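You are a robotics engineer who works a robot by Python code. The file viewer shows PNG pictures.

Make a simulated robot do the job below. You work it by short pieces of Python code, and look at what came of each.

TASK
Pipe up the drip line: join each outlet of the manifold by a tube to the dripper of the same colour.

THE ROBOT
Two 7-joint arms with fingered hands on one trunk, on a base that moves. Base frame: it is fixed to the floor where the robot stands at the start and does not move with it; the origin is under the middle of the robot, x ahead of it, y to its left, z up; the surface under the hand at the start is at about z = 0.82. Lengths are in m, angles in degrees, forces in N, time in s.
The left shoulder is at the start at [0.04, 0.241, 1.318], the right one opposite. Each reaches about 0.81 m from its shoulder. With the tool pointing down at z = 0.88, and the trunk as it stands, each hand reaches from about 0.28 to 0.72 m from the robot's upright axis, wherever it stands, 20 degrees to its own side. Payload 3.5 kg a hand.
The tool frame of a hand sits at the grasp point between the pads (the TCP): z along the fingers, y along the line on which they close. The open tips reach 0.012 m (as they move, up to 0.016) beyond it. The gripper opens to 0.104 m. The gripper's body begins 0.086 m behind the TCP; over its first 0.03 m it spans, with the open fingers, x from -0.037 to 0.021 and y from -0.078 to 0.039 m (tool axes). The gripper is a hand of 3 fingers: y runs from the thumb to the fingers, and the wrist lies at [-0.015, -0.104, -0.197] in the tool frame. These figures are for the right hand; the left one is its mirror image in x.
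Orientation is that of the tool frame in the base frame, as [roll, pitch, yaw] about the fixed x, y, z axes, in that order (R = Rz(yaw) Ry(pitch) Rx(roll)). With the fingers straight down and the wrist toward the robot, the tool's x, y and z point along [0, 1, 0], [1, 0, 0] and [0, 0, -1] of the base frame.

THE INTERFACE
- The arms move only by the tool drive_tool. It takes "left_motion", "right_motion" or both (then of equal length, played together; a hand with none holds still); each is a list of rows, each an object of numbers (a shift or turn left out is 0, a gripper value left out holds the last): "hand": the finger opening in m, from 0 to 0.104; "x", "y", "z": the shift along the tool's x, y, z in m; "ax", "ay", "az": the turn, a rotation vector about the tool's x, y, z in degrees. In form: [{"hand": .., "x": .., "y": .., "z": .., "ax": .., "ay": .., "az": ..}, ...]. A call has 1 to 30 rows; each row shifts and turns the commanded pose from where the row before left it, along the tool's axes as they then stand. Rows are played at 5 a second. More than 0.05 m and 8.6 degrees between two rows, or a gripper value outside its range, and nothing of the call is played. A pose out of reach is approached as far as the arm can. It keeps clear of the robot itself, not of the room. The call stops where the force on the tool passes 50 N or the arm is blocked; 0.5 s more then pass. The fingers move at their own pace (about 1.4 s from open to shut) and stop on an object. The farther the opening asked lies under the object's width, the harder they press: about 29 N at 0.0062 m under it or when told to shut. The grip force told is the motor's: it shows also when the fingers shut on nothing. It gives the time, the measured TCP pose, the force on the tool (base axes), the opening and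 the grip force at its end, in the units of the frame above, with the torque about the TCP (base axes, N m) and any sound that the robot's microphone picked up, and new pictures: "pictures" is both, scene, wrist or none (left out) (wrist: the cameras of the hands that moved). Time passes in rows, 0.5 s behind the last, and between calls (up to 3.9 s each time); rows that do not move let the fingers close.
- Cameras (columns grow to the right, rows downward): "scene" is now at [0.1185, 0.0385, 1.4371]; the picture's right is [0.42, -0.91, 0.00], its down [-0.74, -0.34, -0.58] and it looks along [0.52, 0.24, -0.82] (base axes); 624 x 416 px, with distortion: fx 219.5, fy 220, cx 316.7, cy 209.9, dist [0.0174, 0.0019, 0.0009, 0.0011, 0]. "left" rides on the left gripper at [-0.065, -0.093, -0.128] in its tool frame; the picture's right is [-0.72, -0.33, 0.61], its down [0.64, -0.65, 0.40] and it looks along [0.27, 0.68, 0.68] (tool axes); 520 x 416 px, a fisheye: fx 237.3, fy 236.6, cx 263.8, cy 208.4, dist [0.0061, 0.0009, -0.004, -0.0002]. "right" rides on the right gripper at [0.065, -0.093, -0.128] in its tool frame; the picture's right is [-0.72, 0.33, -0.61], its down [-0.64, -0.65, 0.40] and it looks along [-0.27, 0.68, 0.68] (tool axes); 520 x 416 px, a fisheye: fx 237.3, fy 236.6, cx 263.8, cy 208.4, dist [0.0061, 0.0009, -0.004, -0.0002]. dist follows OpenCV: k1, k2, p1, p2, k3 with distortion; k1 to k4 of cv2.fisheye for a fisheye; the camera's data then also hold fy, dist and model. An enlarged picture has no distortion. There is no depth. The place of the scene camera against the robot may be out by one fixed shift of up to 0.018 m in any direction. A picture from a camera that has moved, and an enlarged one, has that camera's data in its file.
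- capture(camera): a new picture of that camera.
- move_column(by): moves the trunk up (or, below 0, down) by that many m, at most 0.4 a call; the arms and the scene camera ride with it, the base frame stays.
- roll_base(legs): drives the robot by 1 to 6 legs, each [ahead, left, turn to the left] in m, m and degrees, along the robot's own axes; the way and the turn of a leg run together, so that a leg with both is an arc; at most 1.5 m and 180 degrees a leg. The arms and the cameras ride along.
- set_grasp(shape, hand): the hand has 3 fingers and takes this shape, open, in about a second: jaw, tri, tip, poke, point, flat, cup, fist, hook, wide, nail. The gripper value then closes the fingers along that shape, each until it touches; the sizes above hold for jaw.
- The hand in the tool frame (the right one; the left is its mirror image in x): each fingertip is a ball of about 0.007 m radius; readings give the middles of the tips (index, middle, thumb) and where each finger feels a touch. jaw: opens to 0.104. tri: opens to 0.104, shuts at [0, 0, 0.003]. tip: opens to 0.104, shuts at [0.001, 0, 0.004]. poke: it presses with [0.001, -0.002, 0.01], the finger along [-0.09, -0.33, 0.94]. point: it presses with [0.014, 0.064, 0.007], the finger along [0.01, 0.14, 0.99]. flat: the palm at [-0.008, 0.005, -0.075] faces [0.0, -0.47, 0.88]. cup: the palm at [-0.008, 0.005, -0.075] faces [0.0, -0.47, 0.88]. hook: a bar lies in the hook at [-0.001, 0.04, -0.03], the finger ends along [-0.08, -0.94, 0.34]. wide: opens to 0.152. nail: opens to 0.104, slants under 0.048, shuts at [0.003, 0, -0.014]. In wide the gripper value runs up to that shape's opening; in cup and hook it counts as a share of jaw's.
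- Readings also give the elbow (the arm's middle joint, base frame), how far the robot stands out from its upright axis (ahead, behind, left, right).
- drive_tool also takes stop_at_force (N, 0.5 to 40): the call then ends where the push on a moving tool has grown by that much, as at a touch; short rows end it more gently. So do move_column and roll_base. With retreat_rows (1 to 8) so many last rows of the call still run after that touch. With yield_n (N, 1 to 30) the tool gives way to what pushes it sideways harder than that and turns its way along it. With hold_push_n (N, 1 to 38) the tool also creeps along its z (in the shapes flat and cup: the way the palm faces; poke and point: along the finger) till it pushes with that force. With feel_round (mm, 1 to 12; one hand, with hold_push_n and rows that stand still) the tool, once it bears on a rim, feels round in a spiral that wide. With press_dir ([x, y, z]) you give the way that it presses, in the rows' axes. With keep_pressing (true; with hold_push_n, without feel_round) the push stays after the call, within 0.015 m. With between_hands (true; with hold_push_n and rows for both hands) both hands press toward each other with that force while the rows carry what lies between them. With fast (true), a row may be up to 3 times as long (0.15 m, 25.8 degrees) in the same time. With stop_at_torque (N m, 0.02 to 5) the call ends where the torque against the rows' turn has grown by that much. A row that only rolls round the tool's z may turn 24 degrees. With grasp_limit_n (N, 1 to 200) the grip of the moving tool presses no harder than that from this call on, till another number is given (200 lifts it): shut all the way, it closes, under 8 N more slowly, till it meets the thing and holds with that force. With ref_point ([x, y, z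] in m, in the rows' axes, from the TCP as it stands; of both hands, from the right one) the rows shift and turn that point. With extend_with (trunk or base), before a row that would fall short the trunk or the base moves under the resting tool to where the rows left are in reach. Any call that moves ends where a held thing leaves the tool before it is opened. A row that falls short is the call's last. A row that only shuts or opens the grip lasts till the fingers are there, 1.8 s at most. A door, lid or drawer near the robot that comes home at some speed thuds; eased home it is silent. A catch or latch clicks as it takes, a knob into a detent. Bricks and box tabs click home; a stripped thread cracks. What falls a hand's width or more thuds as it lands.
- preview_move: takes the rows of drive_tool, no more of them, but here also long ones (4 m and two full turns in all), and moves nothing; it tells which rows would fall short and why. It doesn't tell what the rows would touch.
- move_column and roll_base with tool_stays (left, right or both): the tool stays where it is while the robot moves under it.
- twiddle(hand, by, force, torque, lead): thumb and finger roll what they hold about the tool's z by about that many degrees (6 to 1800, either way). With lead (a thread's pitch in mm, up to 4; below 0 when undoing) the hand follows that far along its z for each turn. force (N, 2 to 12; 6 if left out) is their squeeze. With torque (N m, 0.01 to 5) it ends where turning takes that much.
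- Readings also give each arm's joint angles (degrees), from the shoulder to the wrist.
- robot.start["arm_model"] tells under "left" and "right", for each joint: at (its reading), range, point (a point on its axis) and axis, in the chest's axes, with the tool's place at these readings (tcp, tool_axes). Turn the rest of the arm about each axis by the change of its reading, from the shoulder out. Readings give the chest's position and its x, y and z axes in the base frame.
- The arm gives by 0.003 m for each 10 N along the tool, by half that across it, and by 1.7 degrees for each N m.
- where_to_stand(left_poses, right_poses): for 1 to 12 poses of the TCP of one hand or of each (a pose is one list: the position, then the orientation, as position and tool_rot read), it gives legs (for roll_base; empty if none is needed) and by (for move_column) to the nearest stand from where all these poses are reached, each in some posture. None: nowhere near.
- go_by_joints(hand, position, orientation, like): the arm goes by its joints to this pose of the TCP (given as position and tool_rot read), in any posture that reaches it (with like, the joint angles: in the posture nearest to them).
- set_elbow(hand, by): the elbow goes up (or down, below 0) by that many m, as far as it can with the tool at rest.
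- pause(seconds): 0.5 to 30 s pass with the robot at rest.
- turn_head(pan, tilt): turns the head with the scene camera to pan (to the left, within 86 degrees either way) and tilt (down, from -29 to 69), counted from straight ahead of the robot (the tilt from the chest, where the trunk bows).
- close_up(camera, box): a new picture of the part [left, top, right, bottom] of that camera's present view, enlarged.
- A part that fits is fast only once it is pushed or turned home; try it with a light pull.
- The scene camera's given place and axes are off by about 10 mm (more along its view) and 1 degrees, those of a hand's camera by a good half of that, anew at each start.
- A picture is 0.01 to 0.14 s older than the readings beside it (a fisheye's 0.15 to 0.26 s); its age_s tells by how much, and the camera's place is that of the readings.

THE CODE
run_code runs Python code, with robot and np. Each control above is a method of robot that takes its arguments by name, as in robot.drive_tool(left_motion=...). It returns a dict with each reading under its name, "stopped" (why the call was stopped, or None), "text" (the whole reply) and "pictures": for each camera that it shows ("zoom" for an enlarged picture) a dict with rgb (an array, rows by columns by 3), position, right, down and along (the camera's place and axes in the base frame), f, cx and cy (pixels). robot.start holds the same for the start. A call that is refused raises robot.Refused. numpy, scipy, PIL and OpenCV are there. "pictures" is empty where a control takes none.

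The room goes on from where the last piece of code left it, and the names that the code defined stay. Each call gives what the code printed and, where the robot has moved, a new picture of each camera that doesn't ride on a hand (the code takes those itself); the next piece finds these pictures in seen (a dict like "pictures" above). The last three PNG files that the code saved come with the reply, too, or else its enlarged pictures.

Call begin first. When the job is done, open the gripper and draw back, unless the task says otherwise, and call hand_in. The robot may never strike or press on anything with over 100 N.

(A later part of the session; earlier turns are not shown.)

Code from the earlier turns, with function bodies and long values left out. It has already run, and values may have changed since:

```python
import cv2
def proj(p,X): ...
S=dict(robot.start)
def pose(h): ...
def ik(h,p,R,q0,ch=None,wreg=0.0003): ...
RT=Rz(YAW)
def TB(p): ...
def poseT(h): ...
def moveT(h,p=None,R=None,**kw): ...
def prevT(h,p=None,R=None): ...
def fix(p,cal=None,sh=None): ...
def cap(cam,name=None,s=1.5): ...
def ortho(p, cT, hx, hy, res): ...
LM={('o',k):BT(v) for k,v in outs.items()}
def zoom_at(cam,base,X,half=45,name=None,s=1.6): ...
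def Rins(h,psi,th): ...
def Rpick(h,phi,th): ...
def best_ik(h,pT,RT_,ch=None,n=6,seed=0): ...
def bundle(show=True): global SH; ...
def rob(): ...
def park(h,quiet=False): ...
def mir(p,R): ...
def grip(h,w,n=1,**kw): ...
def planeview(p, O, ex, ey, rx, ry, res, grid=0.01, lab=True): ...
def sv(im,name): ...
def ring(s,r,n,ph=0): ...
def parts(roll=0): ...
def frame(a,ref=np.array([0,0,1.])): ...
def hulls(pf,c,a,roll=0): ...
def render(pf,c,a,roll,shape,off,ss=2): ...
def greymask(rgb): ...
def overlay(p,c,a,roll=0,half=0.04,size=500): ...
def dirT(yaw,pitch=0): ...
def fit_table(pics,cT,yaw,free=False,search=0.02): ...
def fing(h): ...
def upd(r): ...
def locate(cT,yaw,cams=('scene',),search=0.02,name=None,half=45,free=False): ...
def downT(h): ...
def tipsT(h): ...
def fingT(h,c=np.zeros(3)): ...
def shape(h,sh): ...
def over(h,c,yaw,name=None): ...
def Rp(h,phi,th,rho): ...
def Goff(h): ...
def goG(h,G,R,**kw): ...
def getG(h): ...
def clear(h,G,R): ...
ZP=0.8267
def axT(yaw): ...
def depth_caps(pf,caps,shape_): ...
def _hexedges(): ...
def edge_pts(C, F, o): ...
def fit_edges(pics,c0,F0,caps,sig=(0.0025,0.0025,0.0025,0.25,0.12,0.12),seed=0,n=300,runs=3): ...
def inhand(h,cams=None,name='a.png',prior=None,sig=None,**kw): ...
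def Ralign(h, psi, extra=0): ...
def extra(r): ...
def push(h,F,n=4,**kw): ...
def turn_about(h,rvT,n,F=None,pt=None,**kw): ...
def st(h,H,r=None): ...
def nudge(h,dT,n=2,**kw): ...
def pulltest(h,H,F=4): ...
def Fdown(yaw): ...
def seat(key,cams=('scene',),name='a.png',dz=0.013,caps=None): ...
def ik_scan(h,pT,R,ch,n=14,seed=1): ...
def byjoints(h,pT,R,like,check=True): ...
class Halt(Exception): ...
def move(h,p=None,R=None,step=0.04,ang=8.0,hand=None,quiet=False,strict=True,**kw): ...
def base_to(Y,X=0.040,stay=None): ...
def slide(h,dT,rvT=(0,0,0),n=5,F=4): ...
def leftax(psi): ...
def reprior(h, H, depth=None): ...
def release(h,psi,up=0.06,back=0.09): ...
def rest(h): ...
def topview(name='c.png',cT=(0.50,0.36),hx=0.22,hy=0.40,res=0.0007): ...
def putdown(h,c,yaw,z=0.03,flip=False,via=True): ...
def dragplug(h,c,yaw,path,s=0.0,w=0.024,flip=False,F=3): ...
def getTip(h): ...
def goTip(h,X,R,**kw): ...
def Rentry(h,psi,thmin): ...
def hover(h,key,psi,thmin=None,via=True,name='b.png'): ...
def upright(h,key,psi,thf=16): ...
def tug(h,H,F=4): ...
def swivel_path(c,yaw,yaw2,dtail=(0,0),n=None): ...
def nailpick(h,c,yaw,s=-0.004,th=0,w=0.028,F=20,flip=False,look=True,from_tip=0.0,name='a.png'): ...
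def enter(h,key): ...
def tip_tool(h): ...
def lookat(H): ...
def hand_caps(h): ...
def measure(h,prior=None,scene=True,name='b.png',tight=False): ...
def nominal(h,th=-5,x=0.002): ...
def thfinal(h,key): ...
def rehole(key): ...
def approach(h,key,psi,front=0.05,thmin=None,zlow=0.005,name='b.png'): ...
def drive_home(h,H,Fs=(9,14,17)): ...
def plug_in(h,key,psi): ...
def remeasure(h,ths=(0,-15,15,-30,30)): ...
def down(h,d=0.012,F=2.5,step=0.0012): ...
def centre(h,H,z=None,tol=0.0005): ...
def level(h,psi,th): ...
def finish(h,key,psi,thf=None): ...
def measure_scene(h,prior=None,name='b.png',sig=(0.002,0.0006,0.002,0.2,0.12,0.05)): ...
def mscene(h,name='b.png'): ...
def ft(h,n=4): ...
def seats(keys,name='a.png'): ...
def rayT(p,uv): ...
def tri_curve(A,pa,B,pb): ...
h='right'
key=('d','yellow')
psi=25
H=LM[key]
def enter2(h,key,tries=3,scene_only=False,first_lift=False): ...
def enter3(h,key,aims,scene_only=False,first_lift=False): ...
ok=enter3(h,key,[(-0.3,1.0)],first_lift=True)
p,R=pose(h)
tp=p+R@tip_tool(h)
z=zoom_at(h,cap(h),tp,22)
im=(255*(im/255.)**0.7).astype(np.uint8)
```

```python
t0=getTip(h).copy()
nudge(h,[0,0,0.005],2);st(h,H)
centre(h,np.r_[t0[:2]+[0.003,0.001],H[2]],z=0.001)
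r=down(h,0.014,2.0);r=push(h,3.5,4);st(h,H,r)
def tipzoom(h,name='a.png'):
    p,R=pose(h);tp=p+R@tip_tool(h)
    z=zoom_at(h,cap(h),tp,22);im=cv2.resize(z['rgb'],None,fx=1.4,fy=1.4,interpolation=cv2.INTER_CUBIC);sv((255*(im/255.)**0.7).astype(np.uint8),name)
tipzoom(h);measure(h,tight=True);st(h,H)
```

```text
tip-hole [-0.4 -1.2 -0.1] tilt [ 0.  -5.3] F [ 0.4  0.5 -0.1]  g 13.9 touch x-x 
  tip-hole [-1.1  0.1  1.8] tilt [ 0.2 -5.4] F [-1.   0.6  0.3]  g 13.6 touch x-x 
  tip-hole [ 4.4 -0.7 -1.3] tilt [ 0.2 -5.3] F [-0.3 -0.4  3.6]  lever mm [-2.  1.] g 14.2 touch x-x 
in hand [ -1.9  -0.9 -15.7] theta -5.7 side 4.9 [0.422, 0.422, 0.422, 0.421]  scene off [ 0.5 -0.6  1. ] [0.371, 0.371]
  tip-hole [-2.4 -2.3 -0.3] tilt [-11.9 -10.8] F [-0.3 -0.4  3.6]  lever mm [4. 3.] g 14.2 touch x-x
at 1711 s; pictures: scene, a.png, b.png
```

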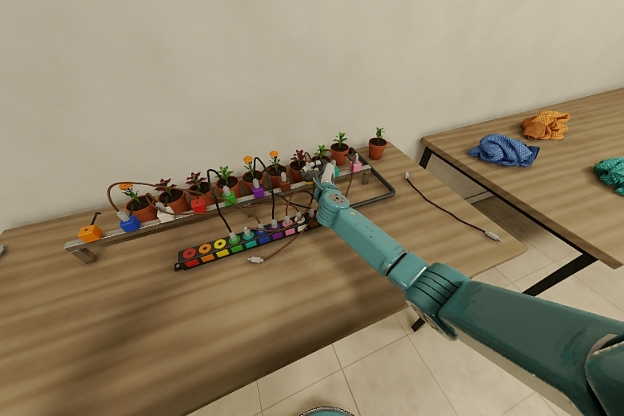

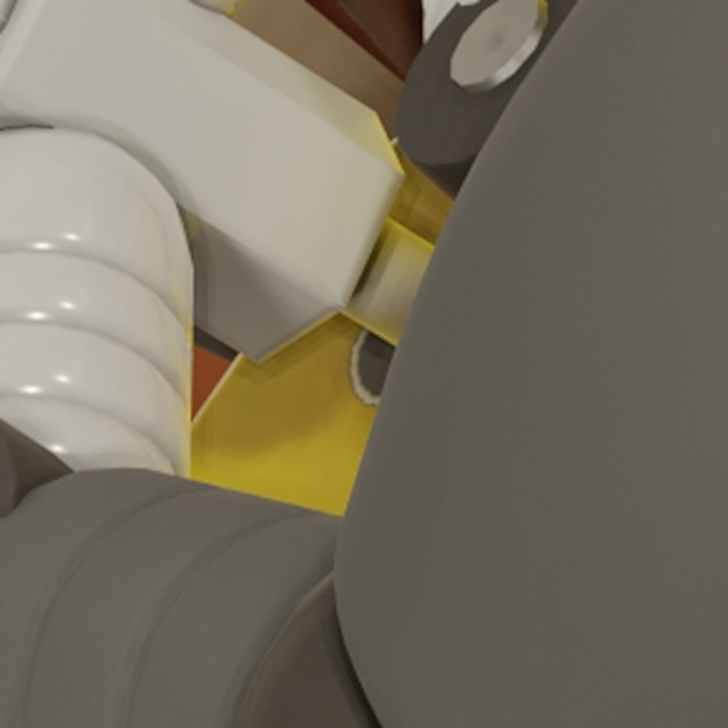

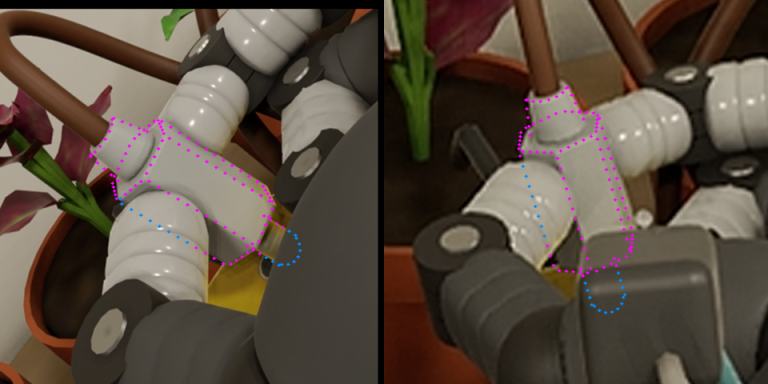

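```python
nudge(h,[0,0,0.008],2);upd(robot.pause(seconds=0.5));measure(h,tight=True,name=None);st(h,H);print(S[h+'_joint angles'])
for ps in(25,18,10):
    for th in(3,0):
        R,ex=Rentry(h,ps,th);pT=H+[0,0,0.004]-R@tip_tool(h)
        q,e,a=ik(h,TB(pT),RT@R,np.array(S[h+'_joint angles']));print(ps,th,round(ex,1),q.round(0),round(e,4),round(a,2),prevT(h,pT,R)['text'][:90].replace('\n',' '))
```

```text
in hand [ -0.8  -1.2 -15.1] theta -6.1 side 3.4 [0.478, 0.476, 0.476, 0.476]  scene off [ 0.5 -0.8  1.1] [0.36, 0.359]
  tip-hole [-2.  -2.7  5.4] tilt [-13.   -9.5] F [-0.2  0.5 -0.2]  g 13.9 touch x-x 
[37.8, 12.4, -25.0, 69.8, -45.2, -33.0, 153.0]
25 3 9.1 [ 36.   8. -19.  66. -59. -26. 166.] 0.0 0.0 every row is in reach right fingertips at the last pose, as now bent (base frame): [[0.696
25 0 6.1 [ 35.   2.  -9.  65. -72. -19. 171.] 0.0 0.0 every row is in reach right fingertips at the last pose, as now bent (base frame): [[0.695
18 3 9.1 [ 36.  -0. -10.  64. -71. -29. 166.] 0.0 0.0 every row is in reach right fingertips at the last pose, as now bent (base frame): [[0.695
18 0 6.1 [ 35. -10.   7.  63. -90. -18. 171.] 0.0008 0.48 every row is in reach right fingertips at the last pose, as now bent (base frame): [[0.694
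10 3 9.1 [ 38. -11.   3.  60. -90. -30. 171.] 0.0003 0.19 every row is in reach right fingertips at the last pose, as now bent (base frame): [[0.694
10 0 6.1 [ 37. -11.   4.  62. -90. -29. 171.] 0.0038 2.21 right hand would fall short: row 3 (row 3: joint 7 at its end (1 is at the shoulder); shor
at 1712 s; pictures: scene, 2581_zoom.png, 2583_zoom.png
```

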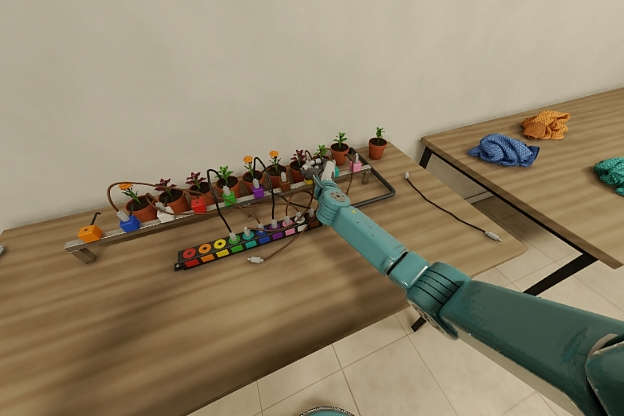

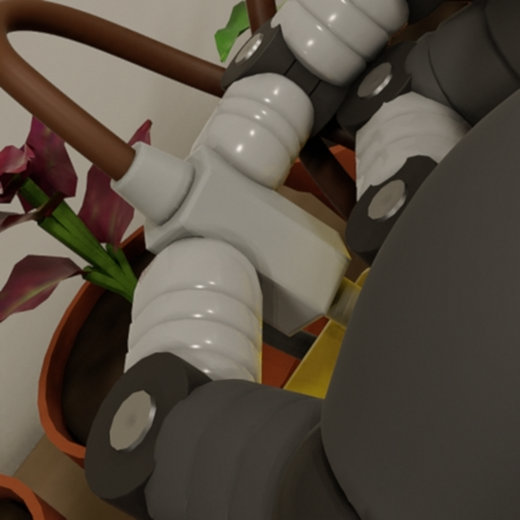

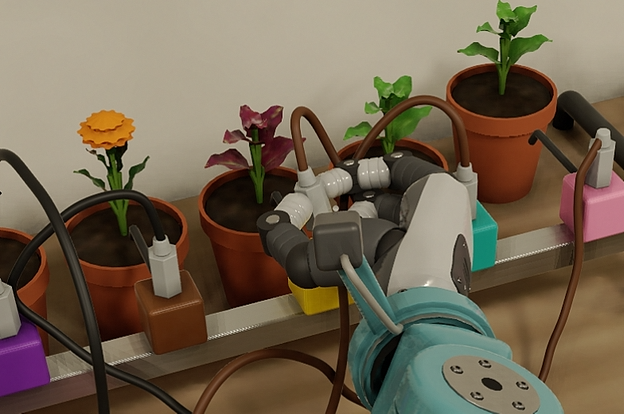

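```python
R,ex=Rentry(h,psi,2)
r=goTip(h,H+[0.0007,0,0.006],R,step=0.004,ang=2.5,stop_at_force=3,quiet=True);upd(robot.pause(seconds=0.5))
measure(h,tight=True,name=None);st(h,H,r)
def centre(h,H,z=None,tol=0.0007,n=4):
    for i in range(n):
        e=H-getTip(h);e[2]=0 if z is None else e[2]+z
        if np.linalg.norm(e[:2])<tol and abs(e[2])<0.0015: break
        nudge(h,e*0.6,3)
    st(h,H)
centre(h,H+[0.0007,0,0],z=0.004)
r=down(h,0.016,2.0);r=push(h,3.5,4);st(h,H,r)
tipzoom(h);measure(h,tight=True);st(h,H)
```

```text
in hand [ -1.8  -1.2 -14.9] theta -5.7 side 4.4 [0.47, 0.466, 0.465, 0.464]  scene off [-0.5 -2.7  0.7] [0.472, 0.471]
  tip-hole [ 0.1 -1.1  6.1] tilt [-6.6 -4.2] F [-0.2 -0.3 -0.7]  g 14.1 touch x-x 
  tip-hole [ 0.6 -2.3  5.3] tilt [-6.6 -4.2] F [ 0.2 -0.5 -0.5]  g 14.6 touch x-x 
  tip-hole [ 1.1 -2.1 -5.3] tilt [-6.5 -4.3] F [-0.6  0.   3.7]  lever mm [13. -5.] g 13.8 touch x-x 
in hand [  0.2  -1.1 -14.5] theta -4.1 side 4.5 [0.453, 0.452, 0.45, 0.432]  scene off [ 0.3 -2.   1.3] [0.487, 0.486]
  tip-hole [ 2.9 -1.2 -2.9] tilt [-5.  -3.7] F [-0.6  0.   3.7]  lever mm [10. -6.] g 13.8 touch x-x
at 1721 s; pictures: scene, a.png, b.png
```

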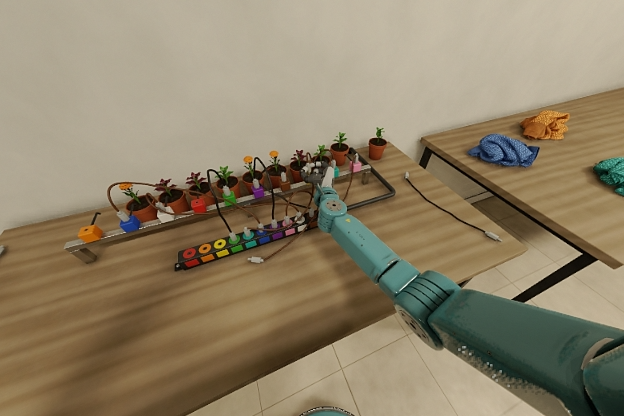

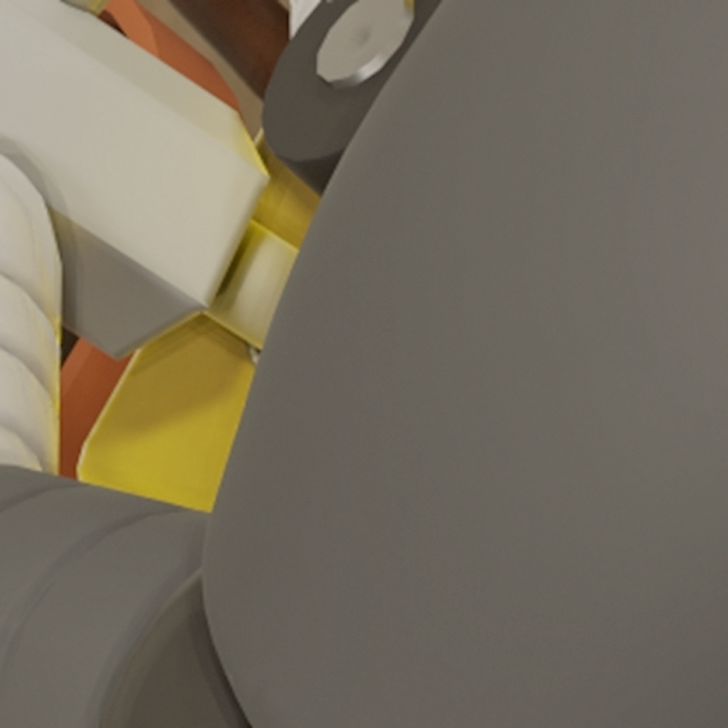

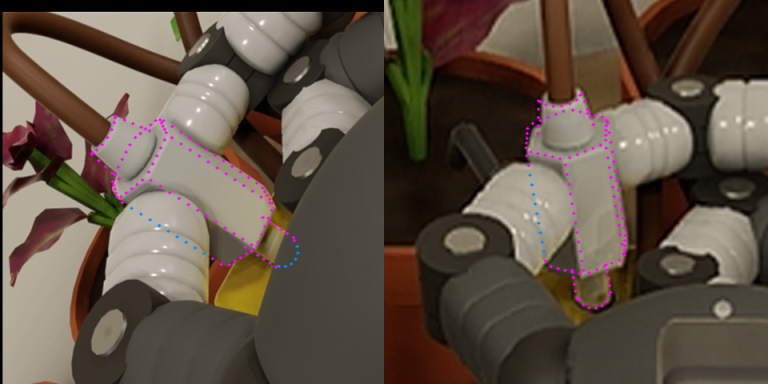

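```python
ok=finish(h,key,psi,thf=14)
f=seat(key,('scene',))
```

```text
tip-hole [ 0.7 -2.5 -3.8] tilt [-8.1 -5.2] F [2.  0.5 2.2]  g 14.5 touch x-x 
  tip-hole [ 3.5  0.1 -4.5] tilt [0. 0.] F [2.4 0.7 2.7]  lever mm [ 2. -0.] g 14.6 touch x-x 
  tip-hole [ 3.9 -0.2 -4.8] tilt [ 1.1 -2. ] F [1.  0.7 3.4]  lever mm [13.  8.] g 14.0 touch x-x 
  tip-hole [ 4.2 -0.4 -6.3] tilt [ 1.1 -2.1] F [1.  1.2 8. ]  lever mm [5. 3.] g 24.4 touch x-x 
  tip-hole [ 5.  -1.3 -7. ] tilt [ 1.2 -2.1] F [ 0.1  0.6 12.1]  lever mm [3. 6.] g 25.8 touch x-x 
  tip-hole [ 3.5 -1.6 -9.2] tilt [ 1.4 -2.3] F [ 0.2  0.4 16.7]  lever mm [5. 1.] g 24.4 touch x-x 
  tip-hole [  3.7  -2.5 -13.3] tilt [ 1.4 -2. ] F [ 2.1 -1.  14.4]  lever mm [3. 6.] g 25.1 touch x-x 
   >> heard: snap
SNAP
('d', 'yellow') centre-hole [ 0.9  0.3 13.8] gap 1.8 tilt [ 2.  -1.1] vertex 39 [0.263, 0.269, 0.302]
at 1732 s; pictures: scene, a.png
```

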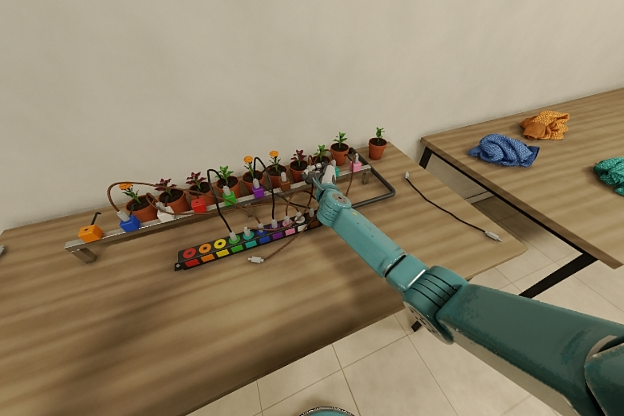

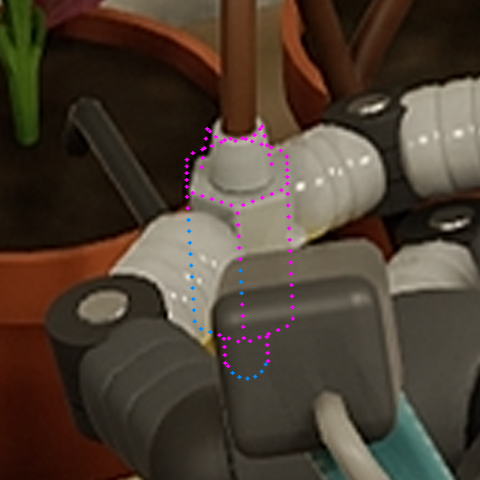

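```python
release(h,psi);p,R=poseT(h);moveT(h,p+[-0.04,-0.12,0.04],R,quiet=True,step=0.02);rest(h);seats([key,('d','teal'),('d','brown'),('o','brown')])
base_to(0.12,0.06);lookat(np.array([0.6,0.28,0]))
z=zoom_at('scene',cap('scene'),TB(np.array([0.63,0.26,0.89])),105,'b.png')
topview('c.png',(0.58,0.30),0.2,0.35,0.0007)
```

```text
right: p=[0.4515, 0.1436, 1.0987] rpy=[179.8, -25.1, 77.0] F=[-0.2, -0.6, 0.2] w=0.0322 g=0.1 q=[33.5, 81.9, -10.5, 131.2, 67.7, -73.0, 77.8]
('d', 'yellow') centre-hole [-0.  -0.5 13.3] gap 1.3 tilt [ 0.1 -0.3] vertex 33 [0.542, 0.559, 0.562]
('d', 'teal') centre-hole [ 0.1  0.1 12.4] gap 0.4 tilt [ 1.  -1.6] vertex 35 [0.554, 0.566, 0.572]
('d', 'brown') centre-hole [ 0.  -1.  12.9] gap 0.9 tilt [ 1.1 -0.4] vertex 46 [0.57, 0.557, 0.575]
('o', 'brown') centre-hole [ 0.1 -0.4 13.9] gap 1.9 tilt [ 2.1 -0.5] vertex 37 [0.485, 0.493, 0.502]
base (array([0.0594, 0.1201, 1.2179]), np.float64(-0.25101065860358496))
at 1746 s; pictures: scene, a.png, b.png, c.png
```

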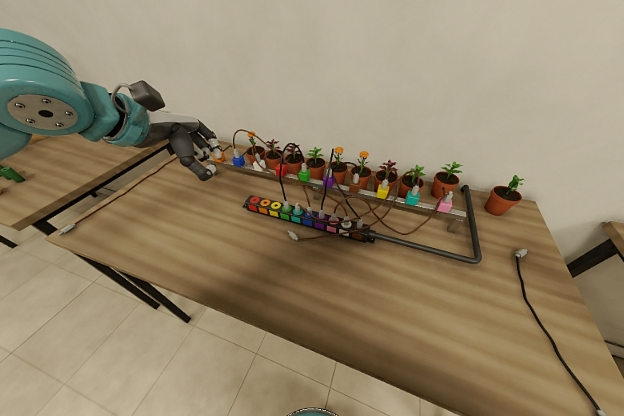

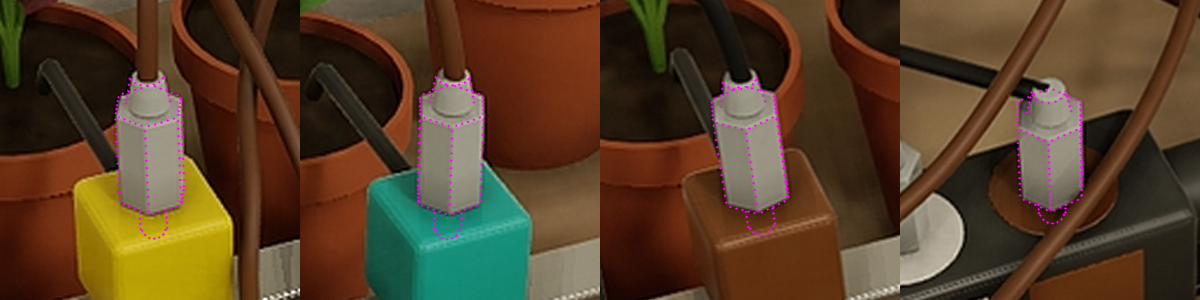

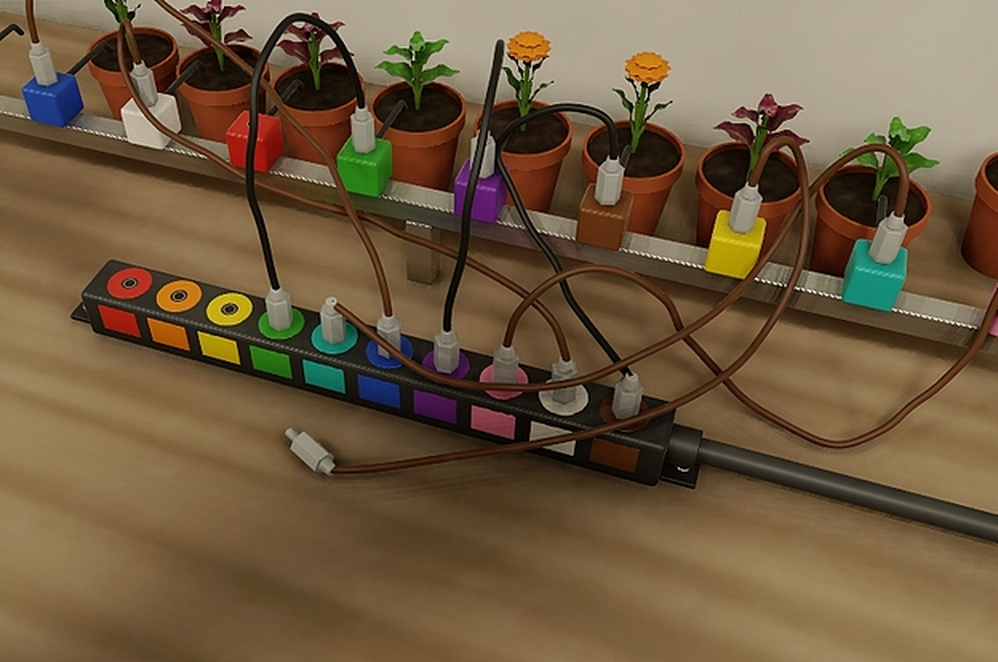

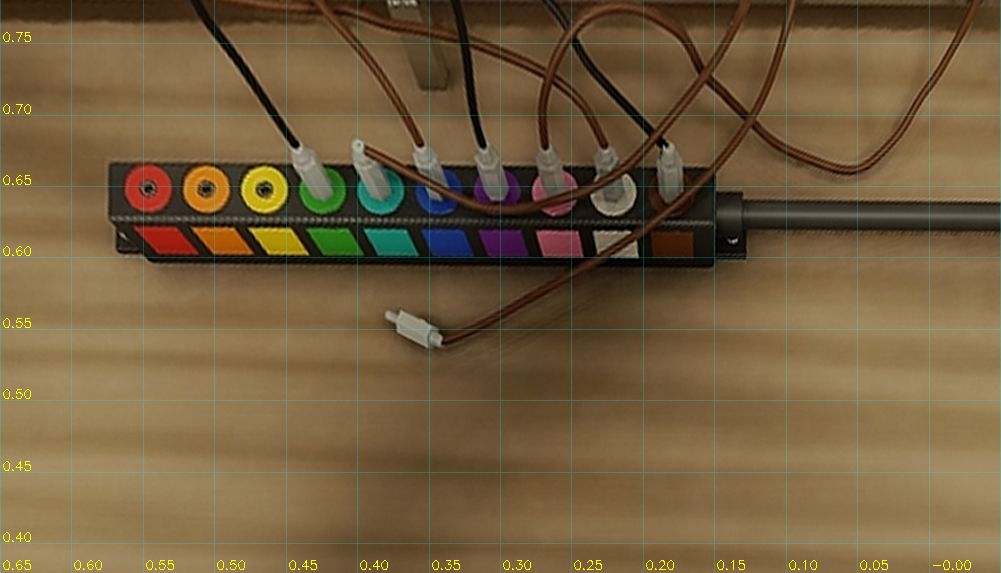

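```python
h='left';key=('o','yellow');psi=-33
f=locate([0.55,0.36],62)
dragplug(h,f['c'],f['yaw'],[(0.515,0.362,85)])
p,R=poseT(h);moveT(h,p+[-0.02,0.12,0.05],R,quiet=True)
f=locate([0.517,0.362],85,name='b.png')
z=zoom_at('scene',cap('scene'),TB(np.array([0.60,0.30,0.87])),80,'c.png')
```

```text
plug [0.5493 0.358  0.8267] yaw 63.3 score 0.78
  w 0.0257 g 0.0 F [0.2, 0.8, 0.4] | idx [17.5, -10.2, 1.8] None | mid  None | th [-17.6, 7.2, 2.5] None
  w 0.0138 g 3.3 F [-0.4, 1.4, 1.7] | idx [13.1, -5.8, 1.5] [9.2, -3.3, 0.1] | mid  None | th [-11.0, 6.2, 2.6] [-10.0, 3.7, -2.5]
  w 0.0137 g 3.3 F [0.3, -0.2, 0.8] | idx [13.8, -1.1, -0.6] [9.0, -0.7, -2.2] | mid  None | th [-13.0, 1.2, 0.5] [-6.7, 0.6, -2.2]
plug [0.5144 0.3615 0.8267] yaw 83.9 score 0.41
at 1766 s; pictures: scene, b.png, c.png
```

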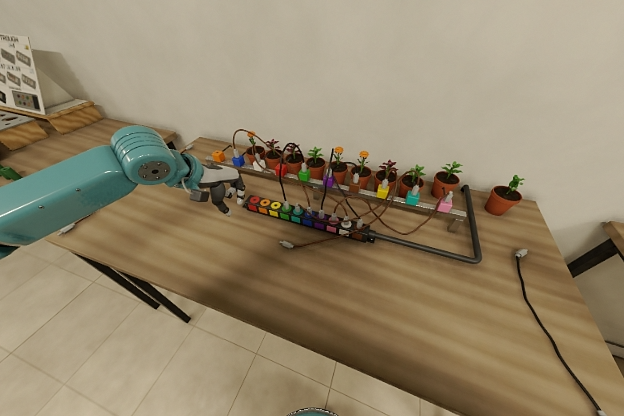

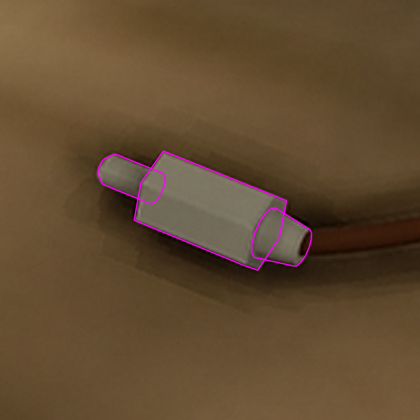

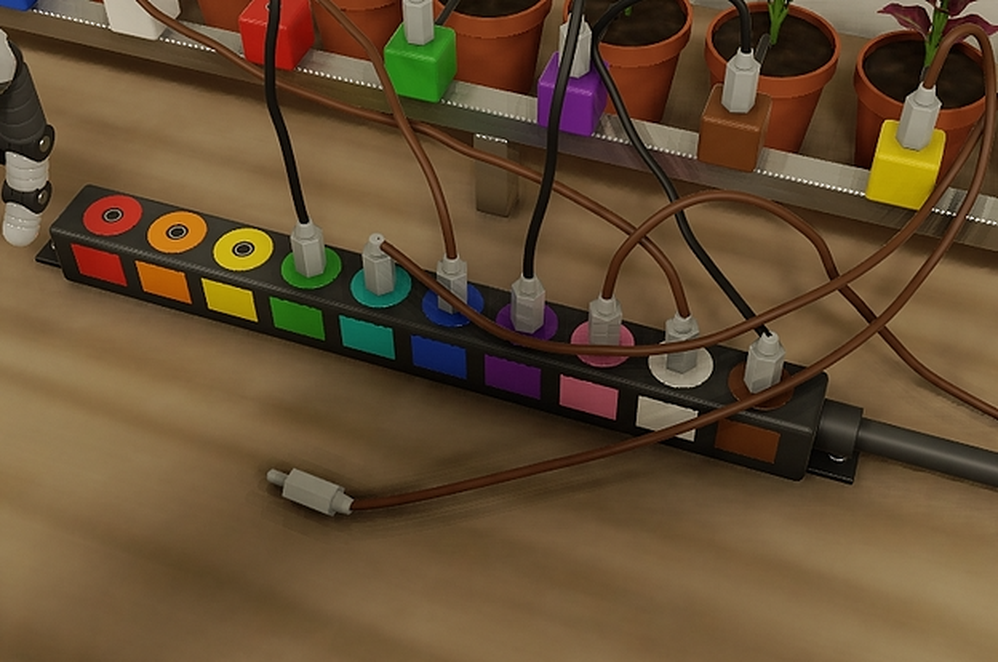

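```python
nailpick(h,f['c'],f['yaw'],s=-0.0055,F=14)
goG(h,getG(h)+[0.005,-0.03,0.08],poseT(h)[1],step=0.015,quiet=True)
goG(h,[0.54,0.29,0.99],Rins(h,-50,35),step=0.02,ang=6)
base_to(0.203,0.06);H=LM[key];lookat(H);rehole(key)
r=goG(h,[0.555,0.42,0.97],Rins(h,-38,15),step=0.01,ang=6,stop_at_force=3)
z=zoom_at('scene',cap('scene'),TB(np.array([0.63,0.28,0.91])),95,'c.png')
```

```text
plug [0.5158 0.3611 0.8267] yaw 84.6 score 0.75
  w 0.0278 g 0.2 F [0.2, -0.7, 1.1] | idx [21.6, -7.5, 1.4] [17.2, -10.9, -5.3] | mid  None | th [-20.5, -2.9, 3.3] None
  w 0.0088 g 13.8 F [0.4, -0.3, 0.0] | idx [9.9, -3.2, -0.7] [6.1, -1.6, -0.3] | mid  None | th [-14.0, 0.9, 0.1] [-9.1, 0.3, -1.8]
left: p=[0.4774, 0.3886, 0.9795] rpy=[180.0, 55.1, 142.0] F=[1.3, -0.2, -0.4] w=0.0082 g=13.4 q=[14.3, 20.2, -15.7, 127.6, 4.2, -67.3, 87.6]
base (array([0.0602, 0.2017, 1.2162]), np.float64(-0.244186167565692))
hole not seen ('o', 'yellow')
left: p=[0.469, 0.5203, 0.965] rpy=[178.5, 75.0, 152.6] F=[-0.1, -0.3, 0.2] w=0.0081 g=14.1 q=[2.4, 12.3, -6.9, 119.6, -9.4, -37.2, 101.2]
at 1792 s; pictures: scene, a.png, c.png
```

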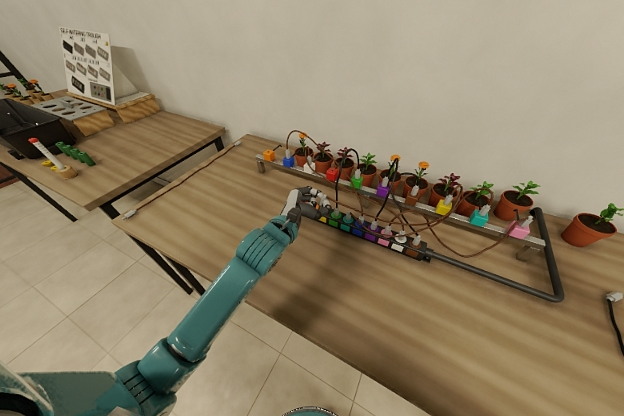

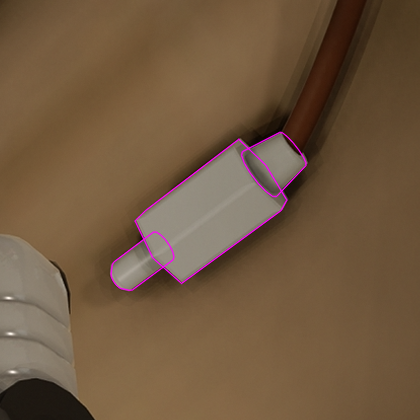

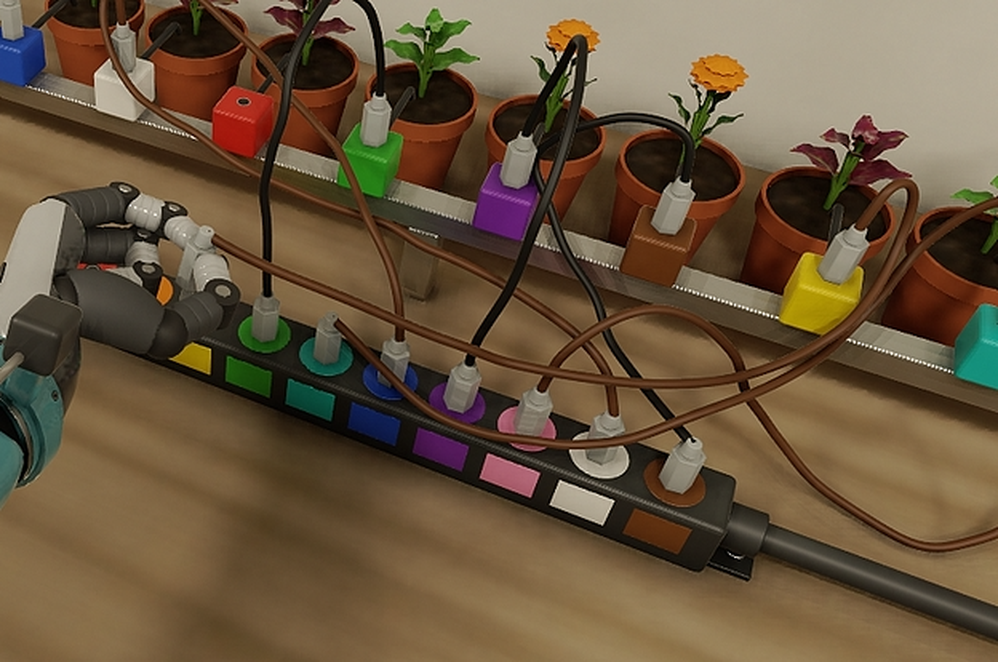

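```python
LM[key]=LM[key]+[-0.0008,0,0]
approach(h,key,psi,thmin=4);H=LM[key]
z=zoom_at('scene',cap('scene'),TB(np.array([0.63,0.33,0.91])),90,'c.png')
```

```text
hole not seen ('o', 'yellow')
in hand [  5.5  -0.8 -12.1] theta -3.6 side -3.4 [0.546, 0.546, 0.538, 0.538] 
in hand [  3.3  -0.  -11.8] theta -3.2 side -1.3 [0.503, 0.502, 0.501, 0.501]  scene off [-0.   0.2  0.1] [0.38, 0.38]
  tip-hole [-1.1  1.6  6.2] tilt [-4.7  5.8] F [-0.8  0.5 -0.5]  g 13.9 touch x-x 
  q [11.0, -0.3, 3.6, 85.7, -21.7, -0.9, 105.9] elbow [0.1327 0.4401 0.9148]
at 1800 s; pictures: scene, b.png, c.png
```

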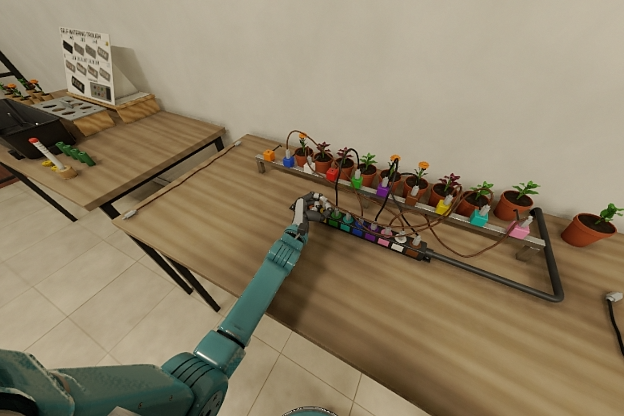

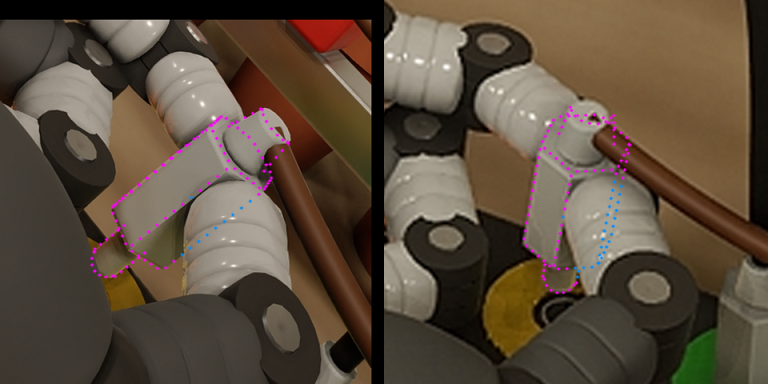

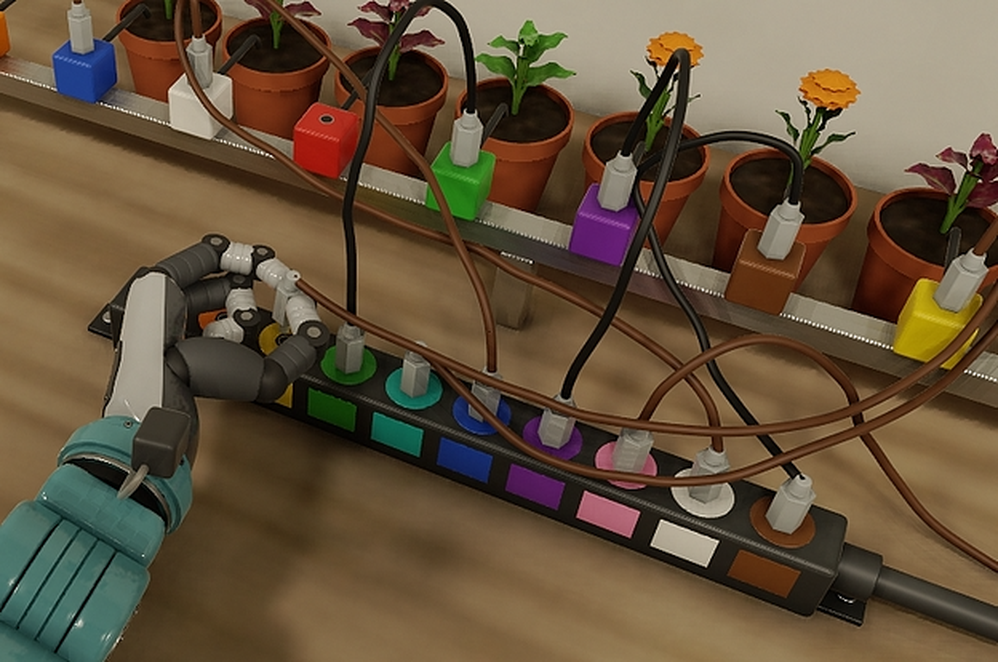

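```python
def enter3(h,key,aims,scene_only=False,first_lift=False):
    H=LM[key];ms=(lambda name='b.png':mscene(h,name)) if scene_only else (lambda name='b.png':measure(h,tight=True,name=name))
    for i,a in enumerate(aims):
        if i or first_lift:
            nudge(h,[0,0,0.006],2);upd(robot.pause(seconds=0.5));ms(None);st(h,H)
        centre(h,H+np.array([a[0],a[1],0])/1000,z=0.0035)
        r=down(h,0.016,2.0);r=push(h,3.5,4);st(h,H,r);d0=-(getTip(h)-H)[2]
        sc=ms();st(h,H);e=getTip(h)-H
        if sc<0.36: print('poor fit');return False
        d=(d0-e[2])/2
        if d>0.0029 and np.linalg.norm(e[:2])<0.0028 or d>0.0036 and np.linalg.norm(e[:2])<0.0045: return True
    return False
ok=enter3(h,key,[(0,0),(0,0),(1,0)]);print(ok)
if ok: ok=finish(h,key,psi,thf=18)
f=seat(key,('scene',))
```

```text
tip-hole [-0.2 -0.3  4.4] tilt [-4.7  5.6] F [ 0.2 -0.2  0. ]  g 14.1 touch x-x 
  tip-hole [ 1.  -0.3 -4. ] tilt [-4.6  6. ] F [-0.1  0.3  4.1]  lever mm [12. -5.] g 14.0 touch x-x 
in hand [  4.4  -0.2 -14.2] theta -5.7 side -0.0 [0.515, 0.515, 0.515, 0.515]  scene off [ 0.6 -0.6  0.3] [0.394, 0.394]
  tip-hole [-0.9  1.1 -4.5] tilt [-6.   8.3] F [-0.1  0.3  4.1]  lever mm [14. -7.] g 14.0 touch x-x 
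True
  tip-hole [-4.   2.7 -3.6] tilt [-9.1 10.6] F [ 2.3 -0.4  3.9]  lever mm [13. -3.] g 14.2 touch x-x 
  tip-hole [ 0.9 -2.1 -6.2] tilt [-0.  0.] F [ 1.9 -0.5  4.6]  lever mm [ 6. -3.] g 14.2 touch x-x 
  tip-hole [ 1.6 -1.1 -8.1] tilt [0.4 0.2] F [ 4.3 -0.9  7.2]  lever mm [-5.  4.] g 25.3 touch x-x 
  tip-hole [  2.1  -1.6 -16. ] tilt [0.4 0.2] F [3.8 0.  7.6]  lever mm [-4. -1.] g 25.4 touch x-x 
   >> heard: snap
SNAP
('o', 'yellow') centre-hole [-0.7  0.3 10.7] gap -1.3 tilt [0.5 5.1] vertex 22 [0.342, 0.371, 0.362]
at 1813 s; pictures: scene, b.png, a.png
```

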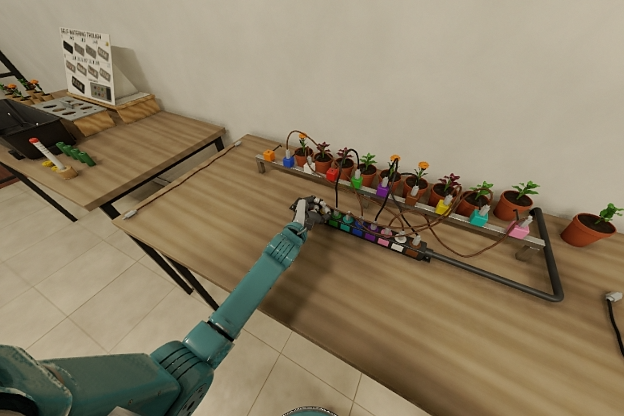

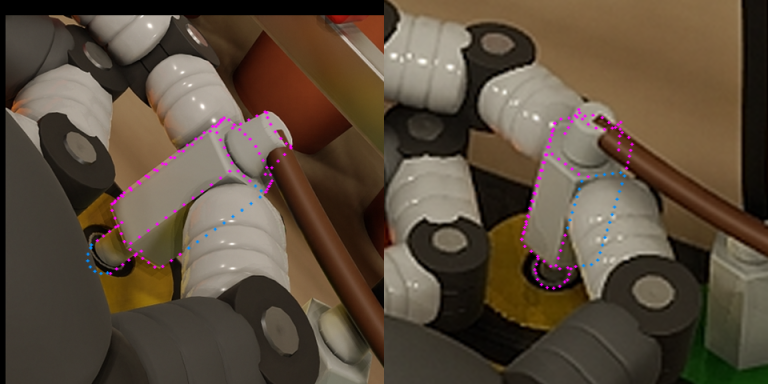

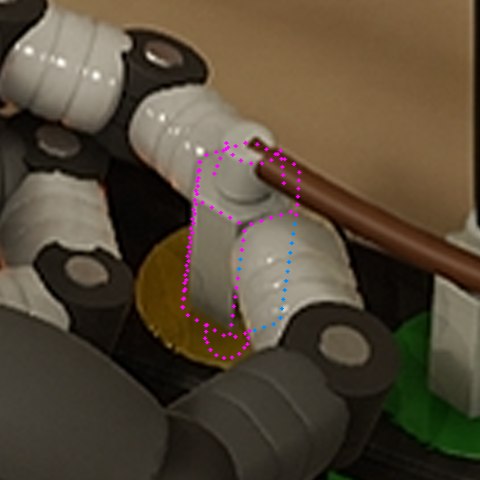

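```python
release(h,psi);rest(h);seats([key,('o','green'),('o','teal'),('d','yellow')])
rehole(('o','orange'));rehole(('o','red'))
base_to(0.52,0.0);lookat(np.array([0.4,1.0,0]))
f=locate([0.355,1.015],180,name='b.png')
c=f['c'];print(prevT(h,np.array([c[0],c[1],ZP+0.07]),Rpick(h,f['yaw'],0))['text'][:200])
print(best_ik(h,np.array([c[0],c[1],ZP-0.012]),Rpick(h,f['yaw'],0)));print(S[h+'_joint angles'])
```

```text
left: p=[0.349, 0.6177, 1.0995] rpy=[179.9, 24.8, 127.5] F=[0.0, -0.9, 0.3] w=0.0324 g=0.0 q=[28.9, 79.7, -3.9, 131.7, 67.0, -76.3, 77.4]
('o', 'yellow') centre-hole [-0.   0.1 11.3] gap -0.7 tilt [-2.1  4.5] vertex 22 [0.461, 0.476, 0.465]
('o', 'green') centre-hole [-0.3  0.3 11.5] gap -0.5 tilt [-1.1 -0.6] vertex 13 [0.429, 0.432, 0.411]
('o', 'teal') centre-hole [-0.4  0.8 11.3] gap -0.7 tilt [1.4 1.2] vertex 17 [0.362, 0.371, 0.355]
('d', 'yellow') centre-hole [-0.2  0.3 10.8] gap -1.2 tilt [-1.7  0.1] vertex 31 [0.53, 0.553, 0.554]
hole ('o', 'orange') [-1.5  0.4  0. ] 0.92
hole ('o', 'red') [-1.5  0.4  0. ] 0.9
base (array([-0.    ,  0.5188,  1.2172]), np.float64(-0.2397130088077013))
plug [0.3519 1.014  0.8267] yaw 181.0 score 0.76
every row is in reach
left fingertips at the last pose, as now bent (base frame): [[0.131, 1.089, 0.912], [0.126, 1.06, 0.945], [0.14, 1.043, 0.913]]
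[(13.833656466631624, array([  19.,   59.,  -29.,  103.,   24., -101.,  116.]), array([0.08, 1.01, 1.06])), (1.0000000134236018, array([  11.,   21.,   11.,  103.,  163.,  104., -106.]), array([0.07, 0.87, 0.94])), (4.859165320126067, array([104.,  -8., 142., 103., -36.,  -3., -51.]), array([0.32, 0.74, 1.23])), (5.219603648471946, array([ 94., -18., 127., 103., -77., -17.,   1.]), array([0.31, 0.69, 1.18])), (10.120778337937438, array([  12.,   49.,  -14.,  103.,   13., -105.,  104.]), array([0.07, 0.98, 1.01])), (20.835019928211963, array([ 18.,   2.,  27., 103., -36., -94.,  54.]), array([0.1 , 0.78, 0.92]))]
[28.8, 79.6, -3.9, 131.6, 67.0, -76.2, 77.3]
at 1824 s; pictures: scene, a.png, b.png
```

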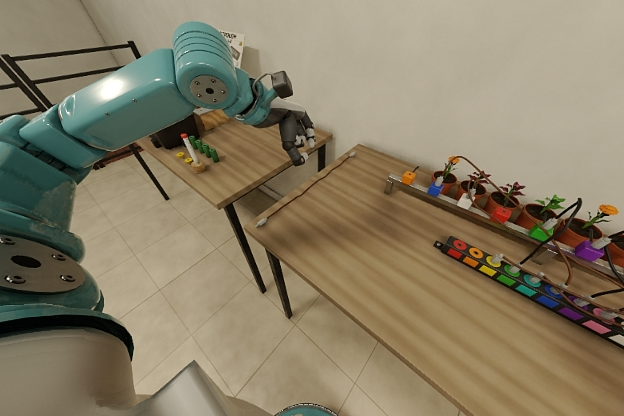

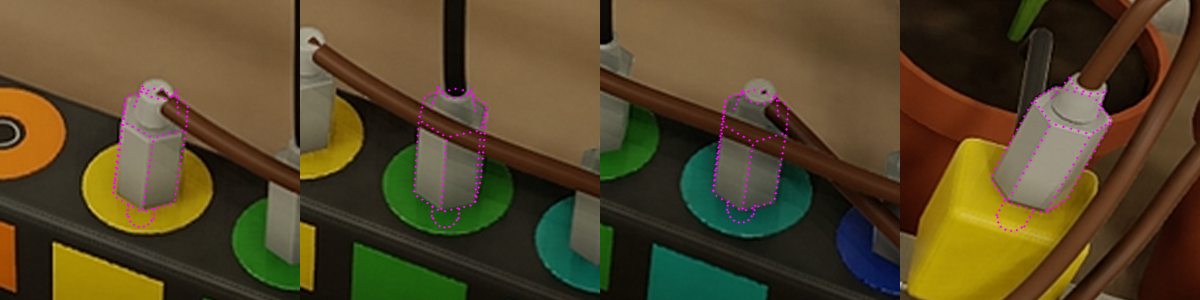

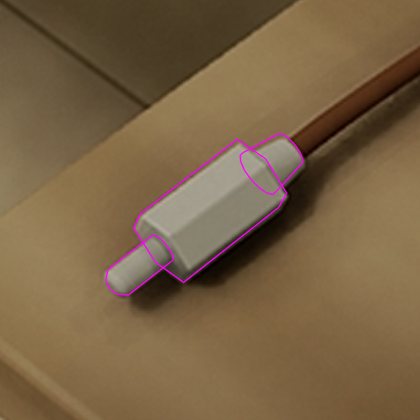

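```python
key=('o','orange');psi=-33
nailpick(h,f['c'],f['yaw'],s=-0.0055,F=14)
goG(h,getG(h)+[0.0,-0.03,0.05],poseT(h)[1],step=0.015,quiet=True)
goG(h,[0.41,0.80,0.91],Rins(h,-15,45),step=0.02,ang=6)
base_to(0.24,0.06);H=LM[key];lookat(np.array([0.6,0.7,0]))
measure(h,prior=nominal(h),scene=False,name=None)
z=zoom_at('scene',cap('scene'),TB(np.array([0.6,0.72,0.88])),100,'c.png')
```

```text
plug [0.3523 1.012  0.8267] yaw 179.3 score 0.63
  w 0.0276 g 0.1 F [-0.2, -0.1, -0.2] | idx [6.0, 21.9, 1.2] [10.3, 17.7, -7.5] | mid  None | th [6.5, -20.2, 2.3] None
  w 0.0095 g 13.7 F [0.2, 0.5, -0.3] | idx [2.3, 10.1, -0.9] [1.5, 6.4, 1.2] | mid  None | th [0.5, -13.4, 1.1] [0.4, -7.9, -1.4]
left: p=[0.2425, 0.8685, 0.8978] rpy=[-179.8, 44.9, 177.3] F=[-0.4, -0.5, 0.1] w=0.0087 g=14.0 q=[16.6, 45.3, -42.3, 130.6, -15.7, -95.3, 139.4]
base (array([0.0591, 0.2395, 1.2158]), np.float64(-0.14908758072221673))
in hand [  3.9  -0.4 -12.6] theta -6.4 side -2.4 [0.649, 0.649, 0.649, 0.646]
at 1847 s; pictures: scene, a.png, c.png
```

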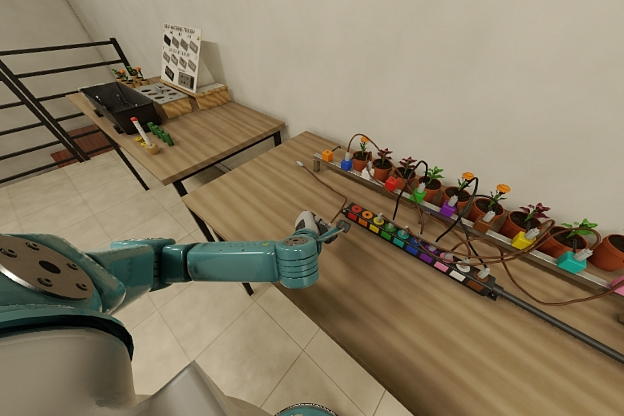

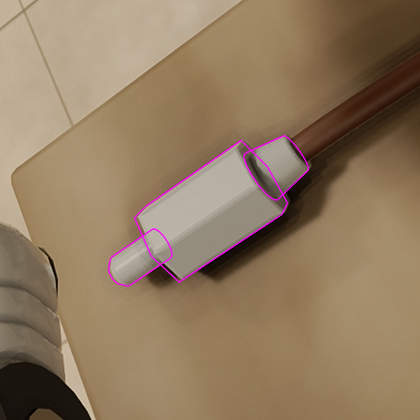

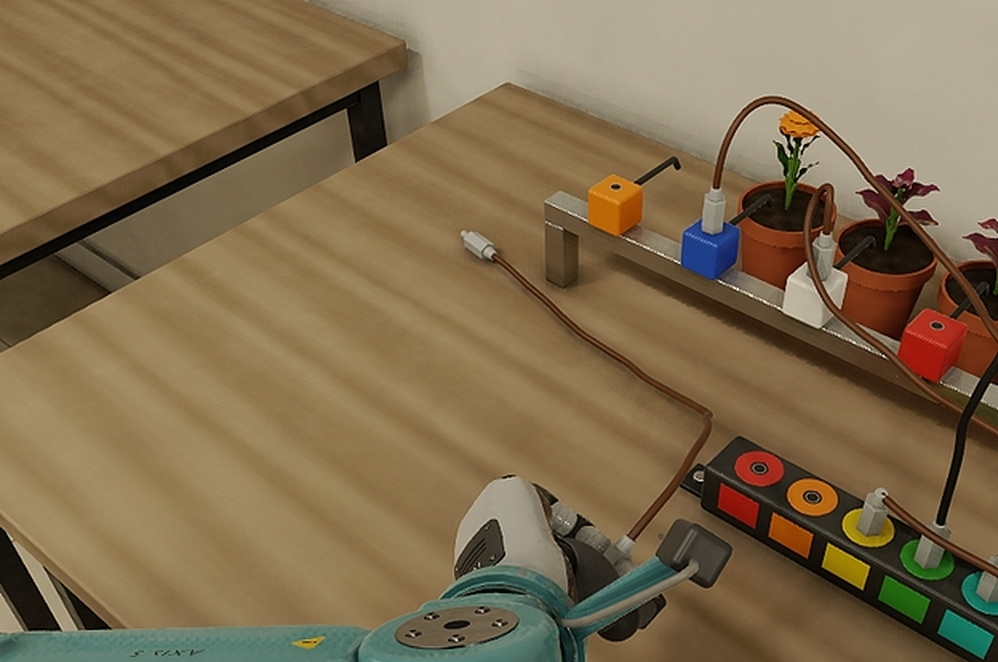

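```python
goG(h,[0.53,0.49,0.94],Rins(h,-30,20),step=0.02,ang=6,quiet=True)
approach(h,key,psi,thmin=3);H=LM[key]
z=zoom_at('scene',cap('scene'),TB(np.array([0.64,0.60,0.90])),90,'c.png')
```

```text
hole ('o', 'orange') [-0.6  0.2  0. ] 0.84
in hand [  3.9  -0.4 -15.8] theta -5.2 side -1.0 [0.605, 0.605, 0.605, 0.604] 
in hand [  1.9  -0.7 -13.2] theta -5.8 side -1.0 [0.573, 0.573, 0.573, 0.572]  scene off [-0.3  0.2 -0.2] [0.48, 0.48]
  tip-hole [ 1.2 -1.   6.8] tilt [-7.6  4.9] F [ 0.3  0.5 -0.4]  g 13.7 touch x-x 
  q [12.2, 8.5, -7.4, 84.6, -75.6, -10.6, 172.3] elbow [0.1373 0.5185 0.9202]
at 1858 s; pictures: scene, b.png, c.png
```

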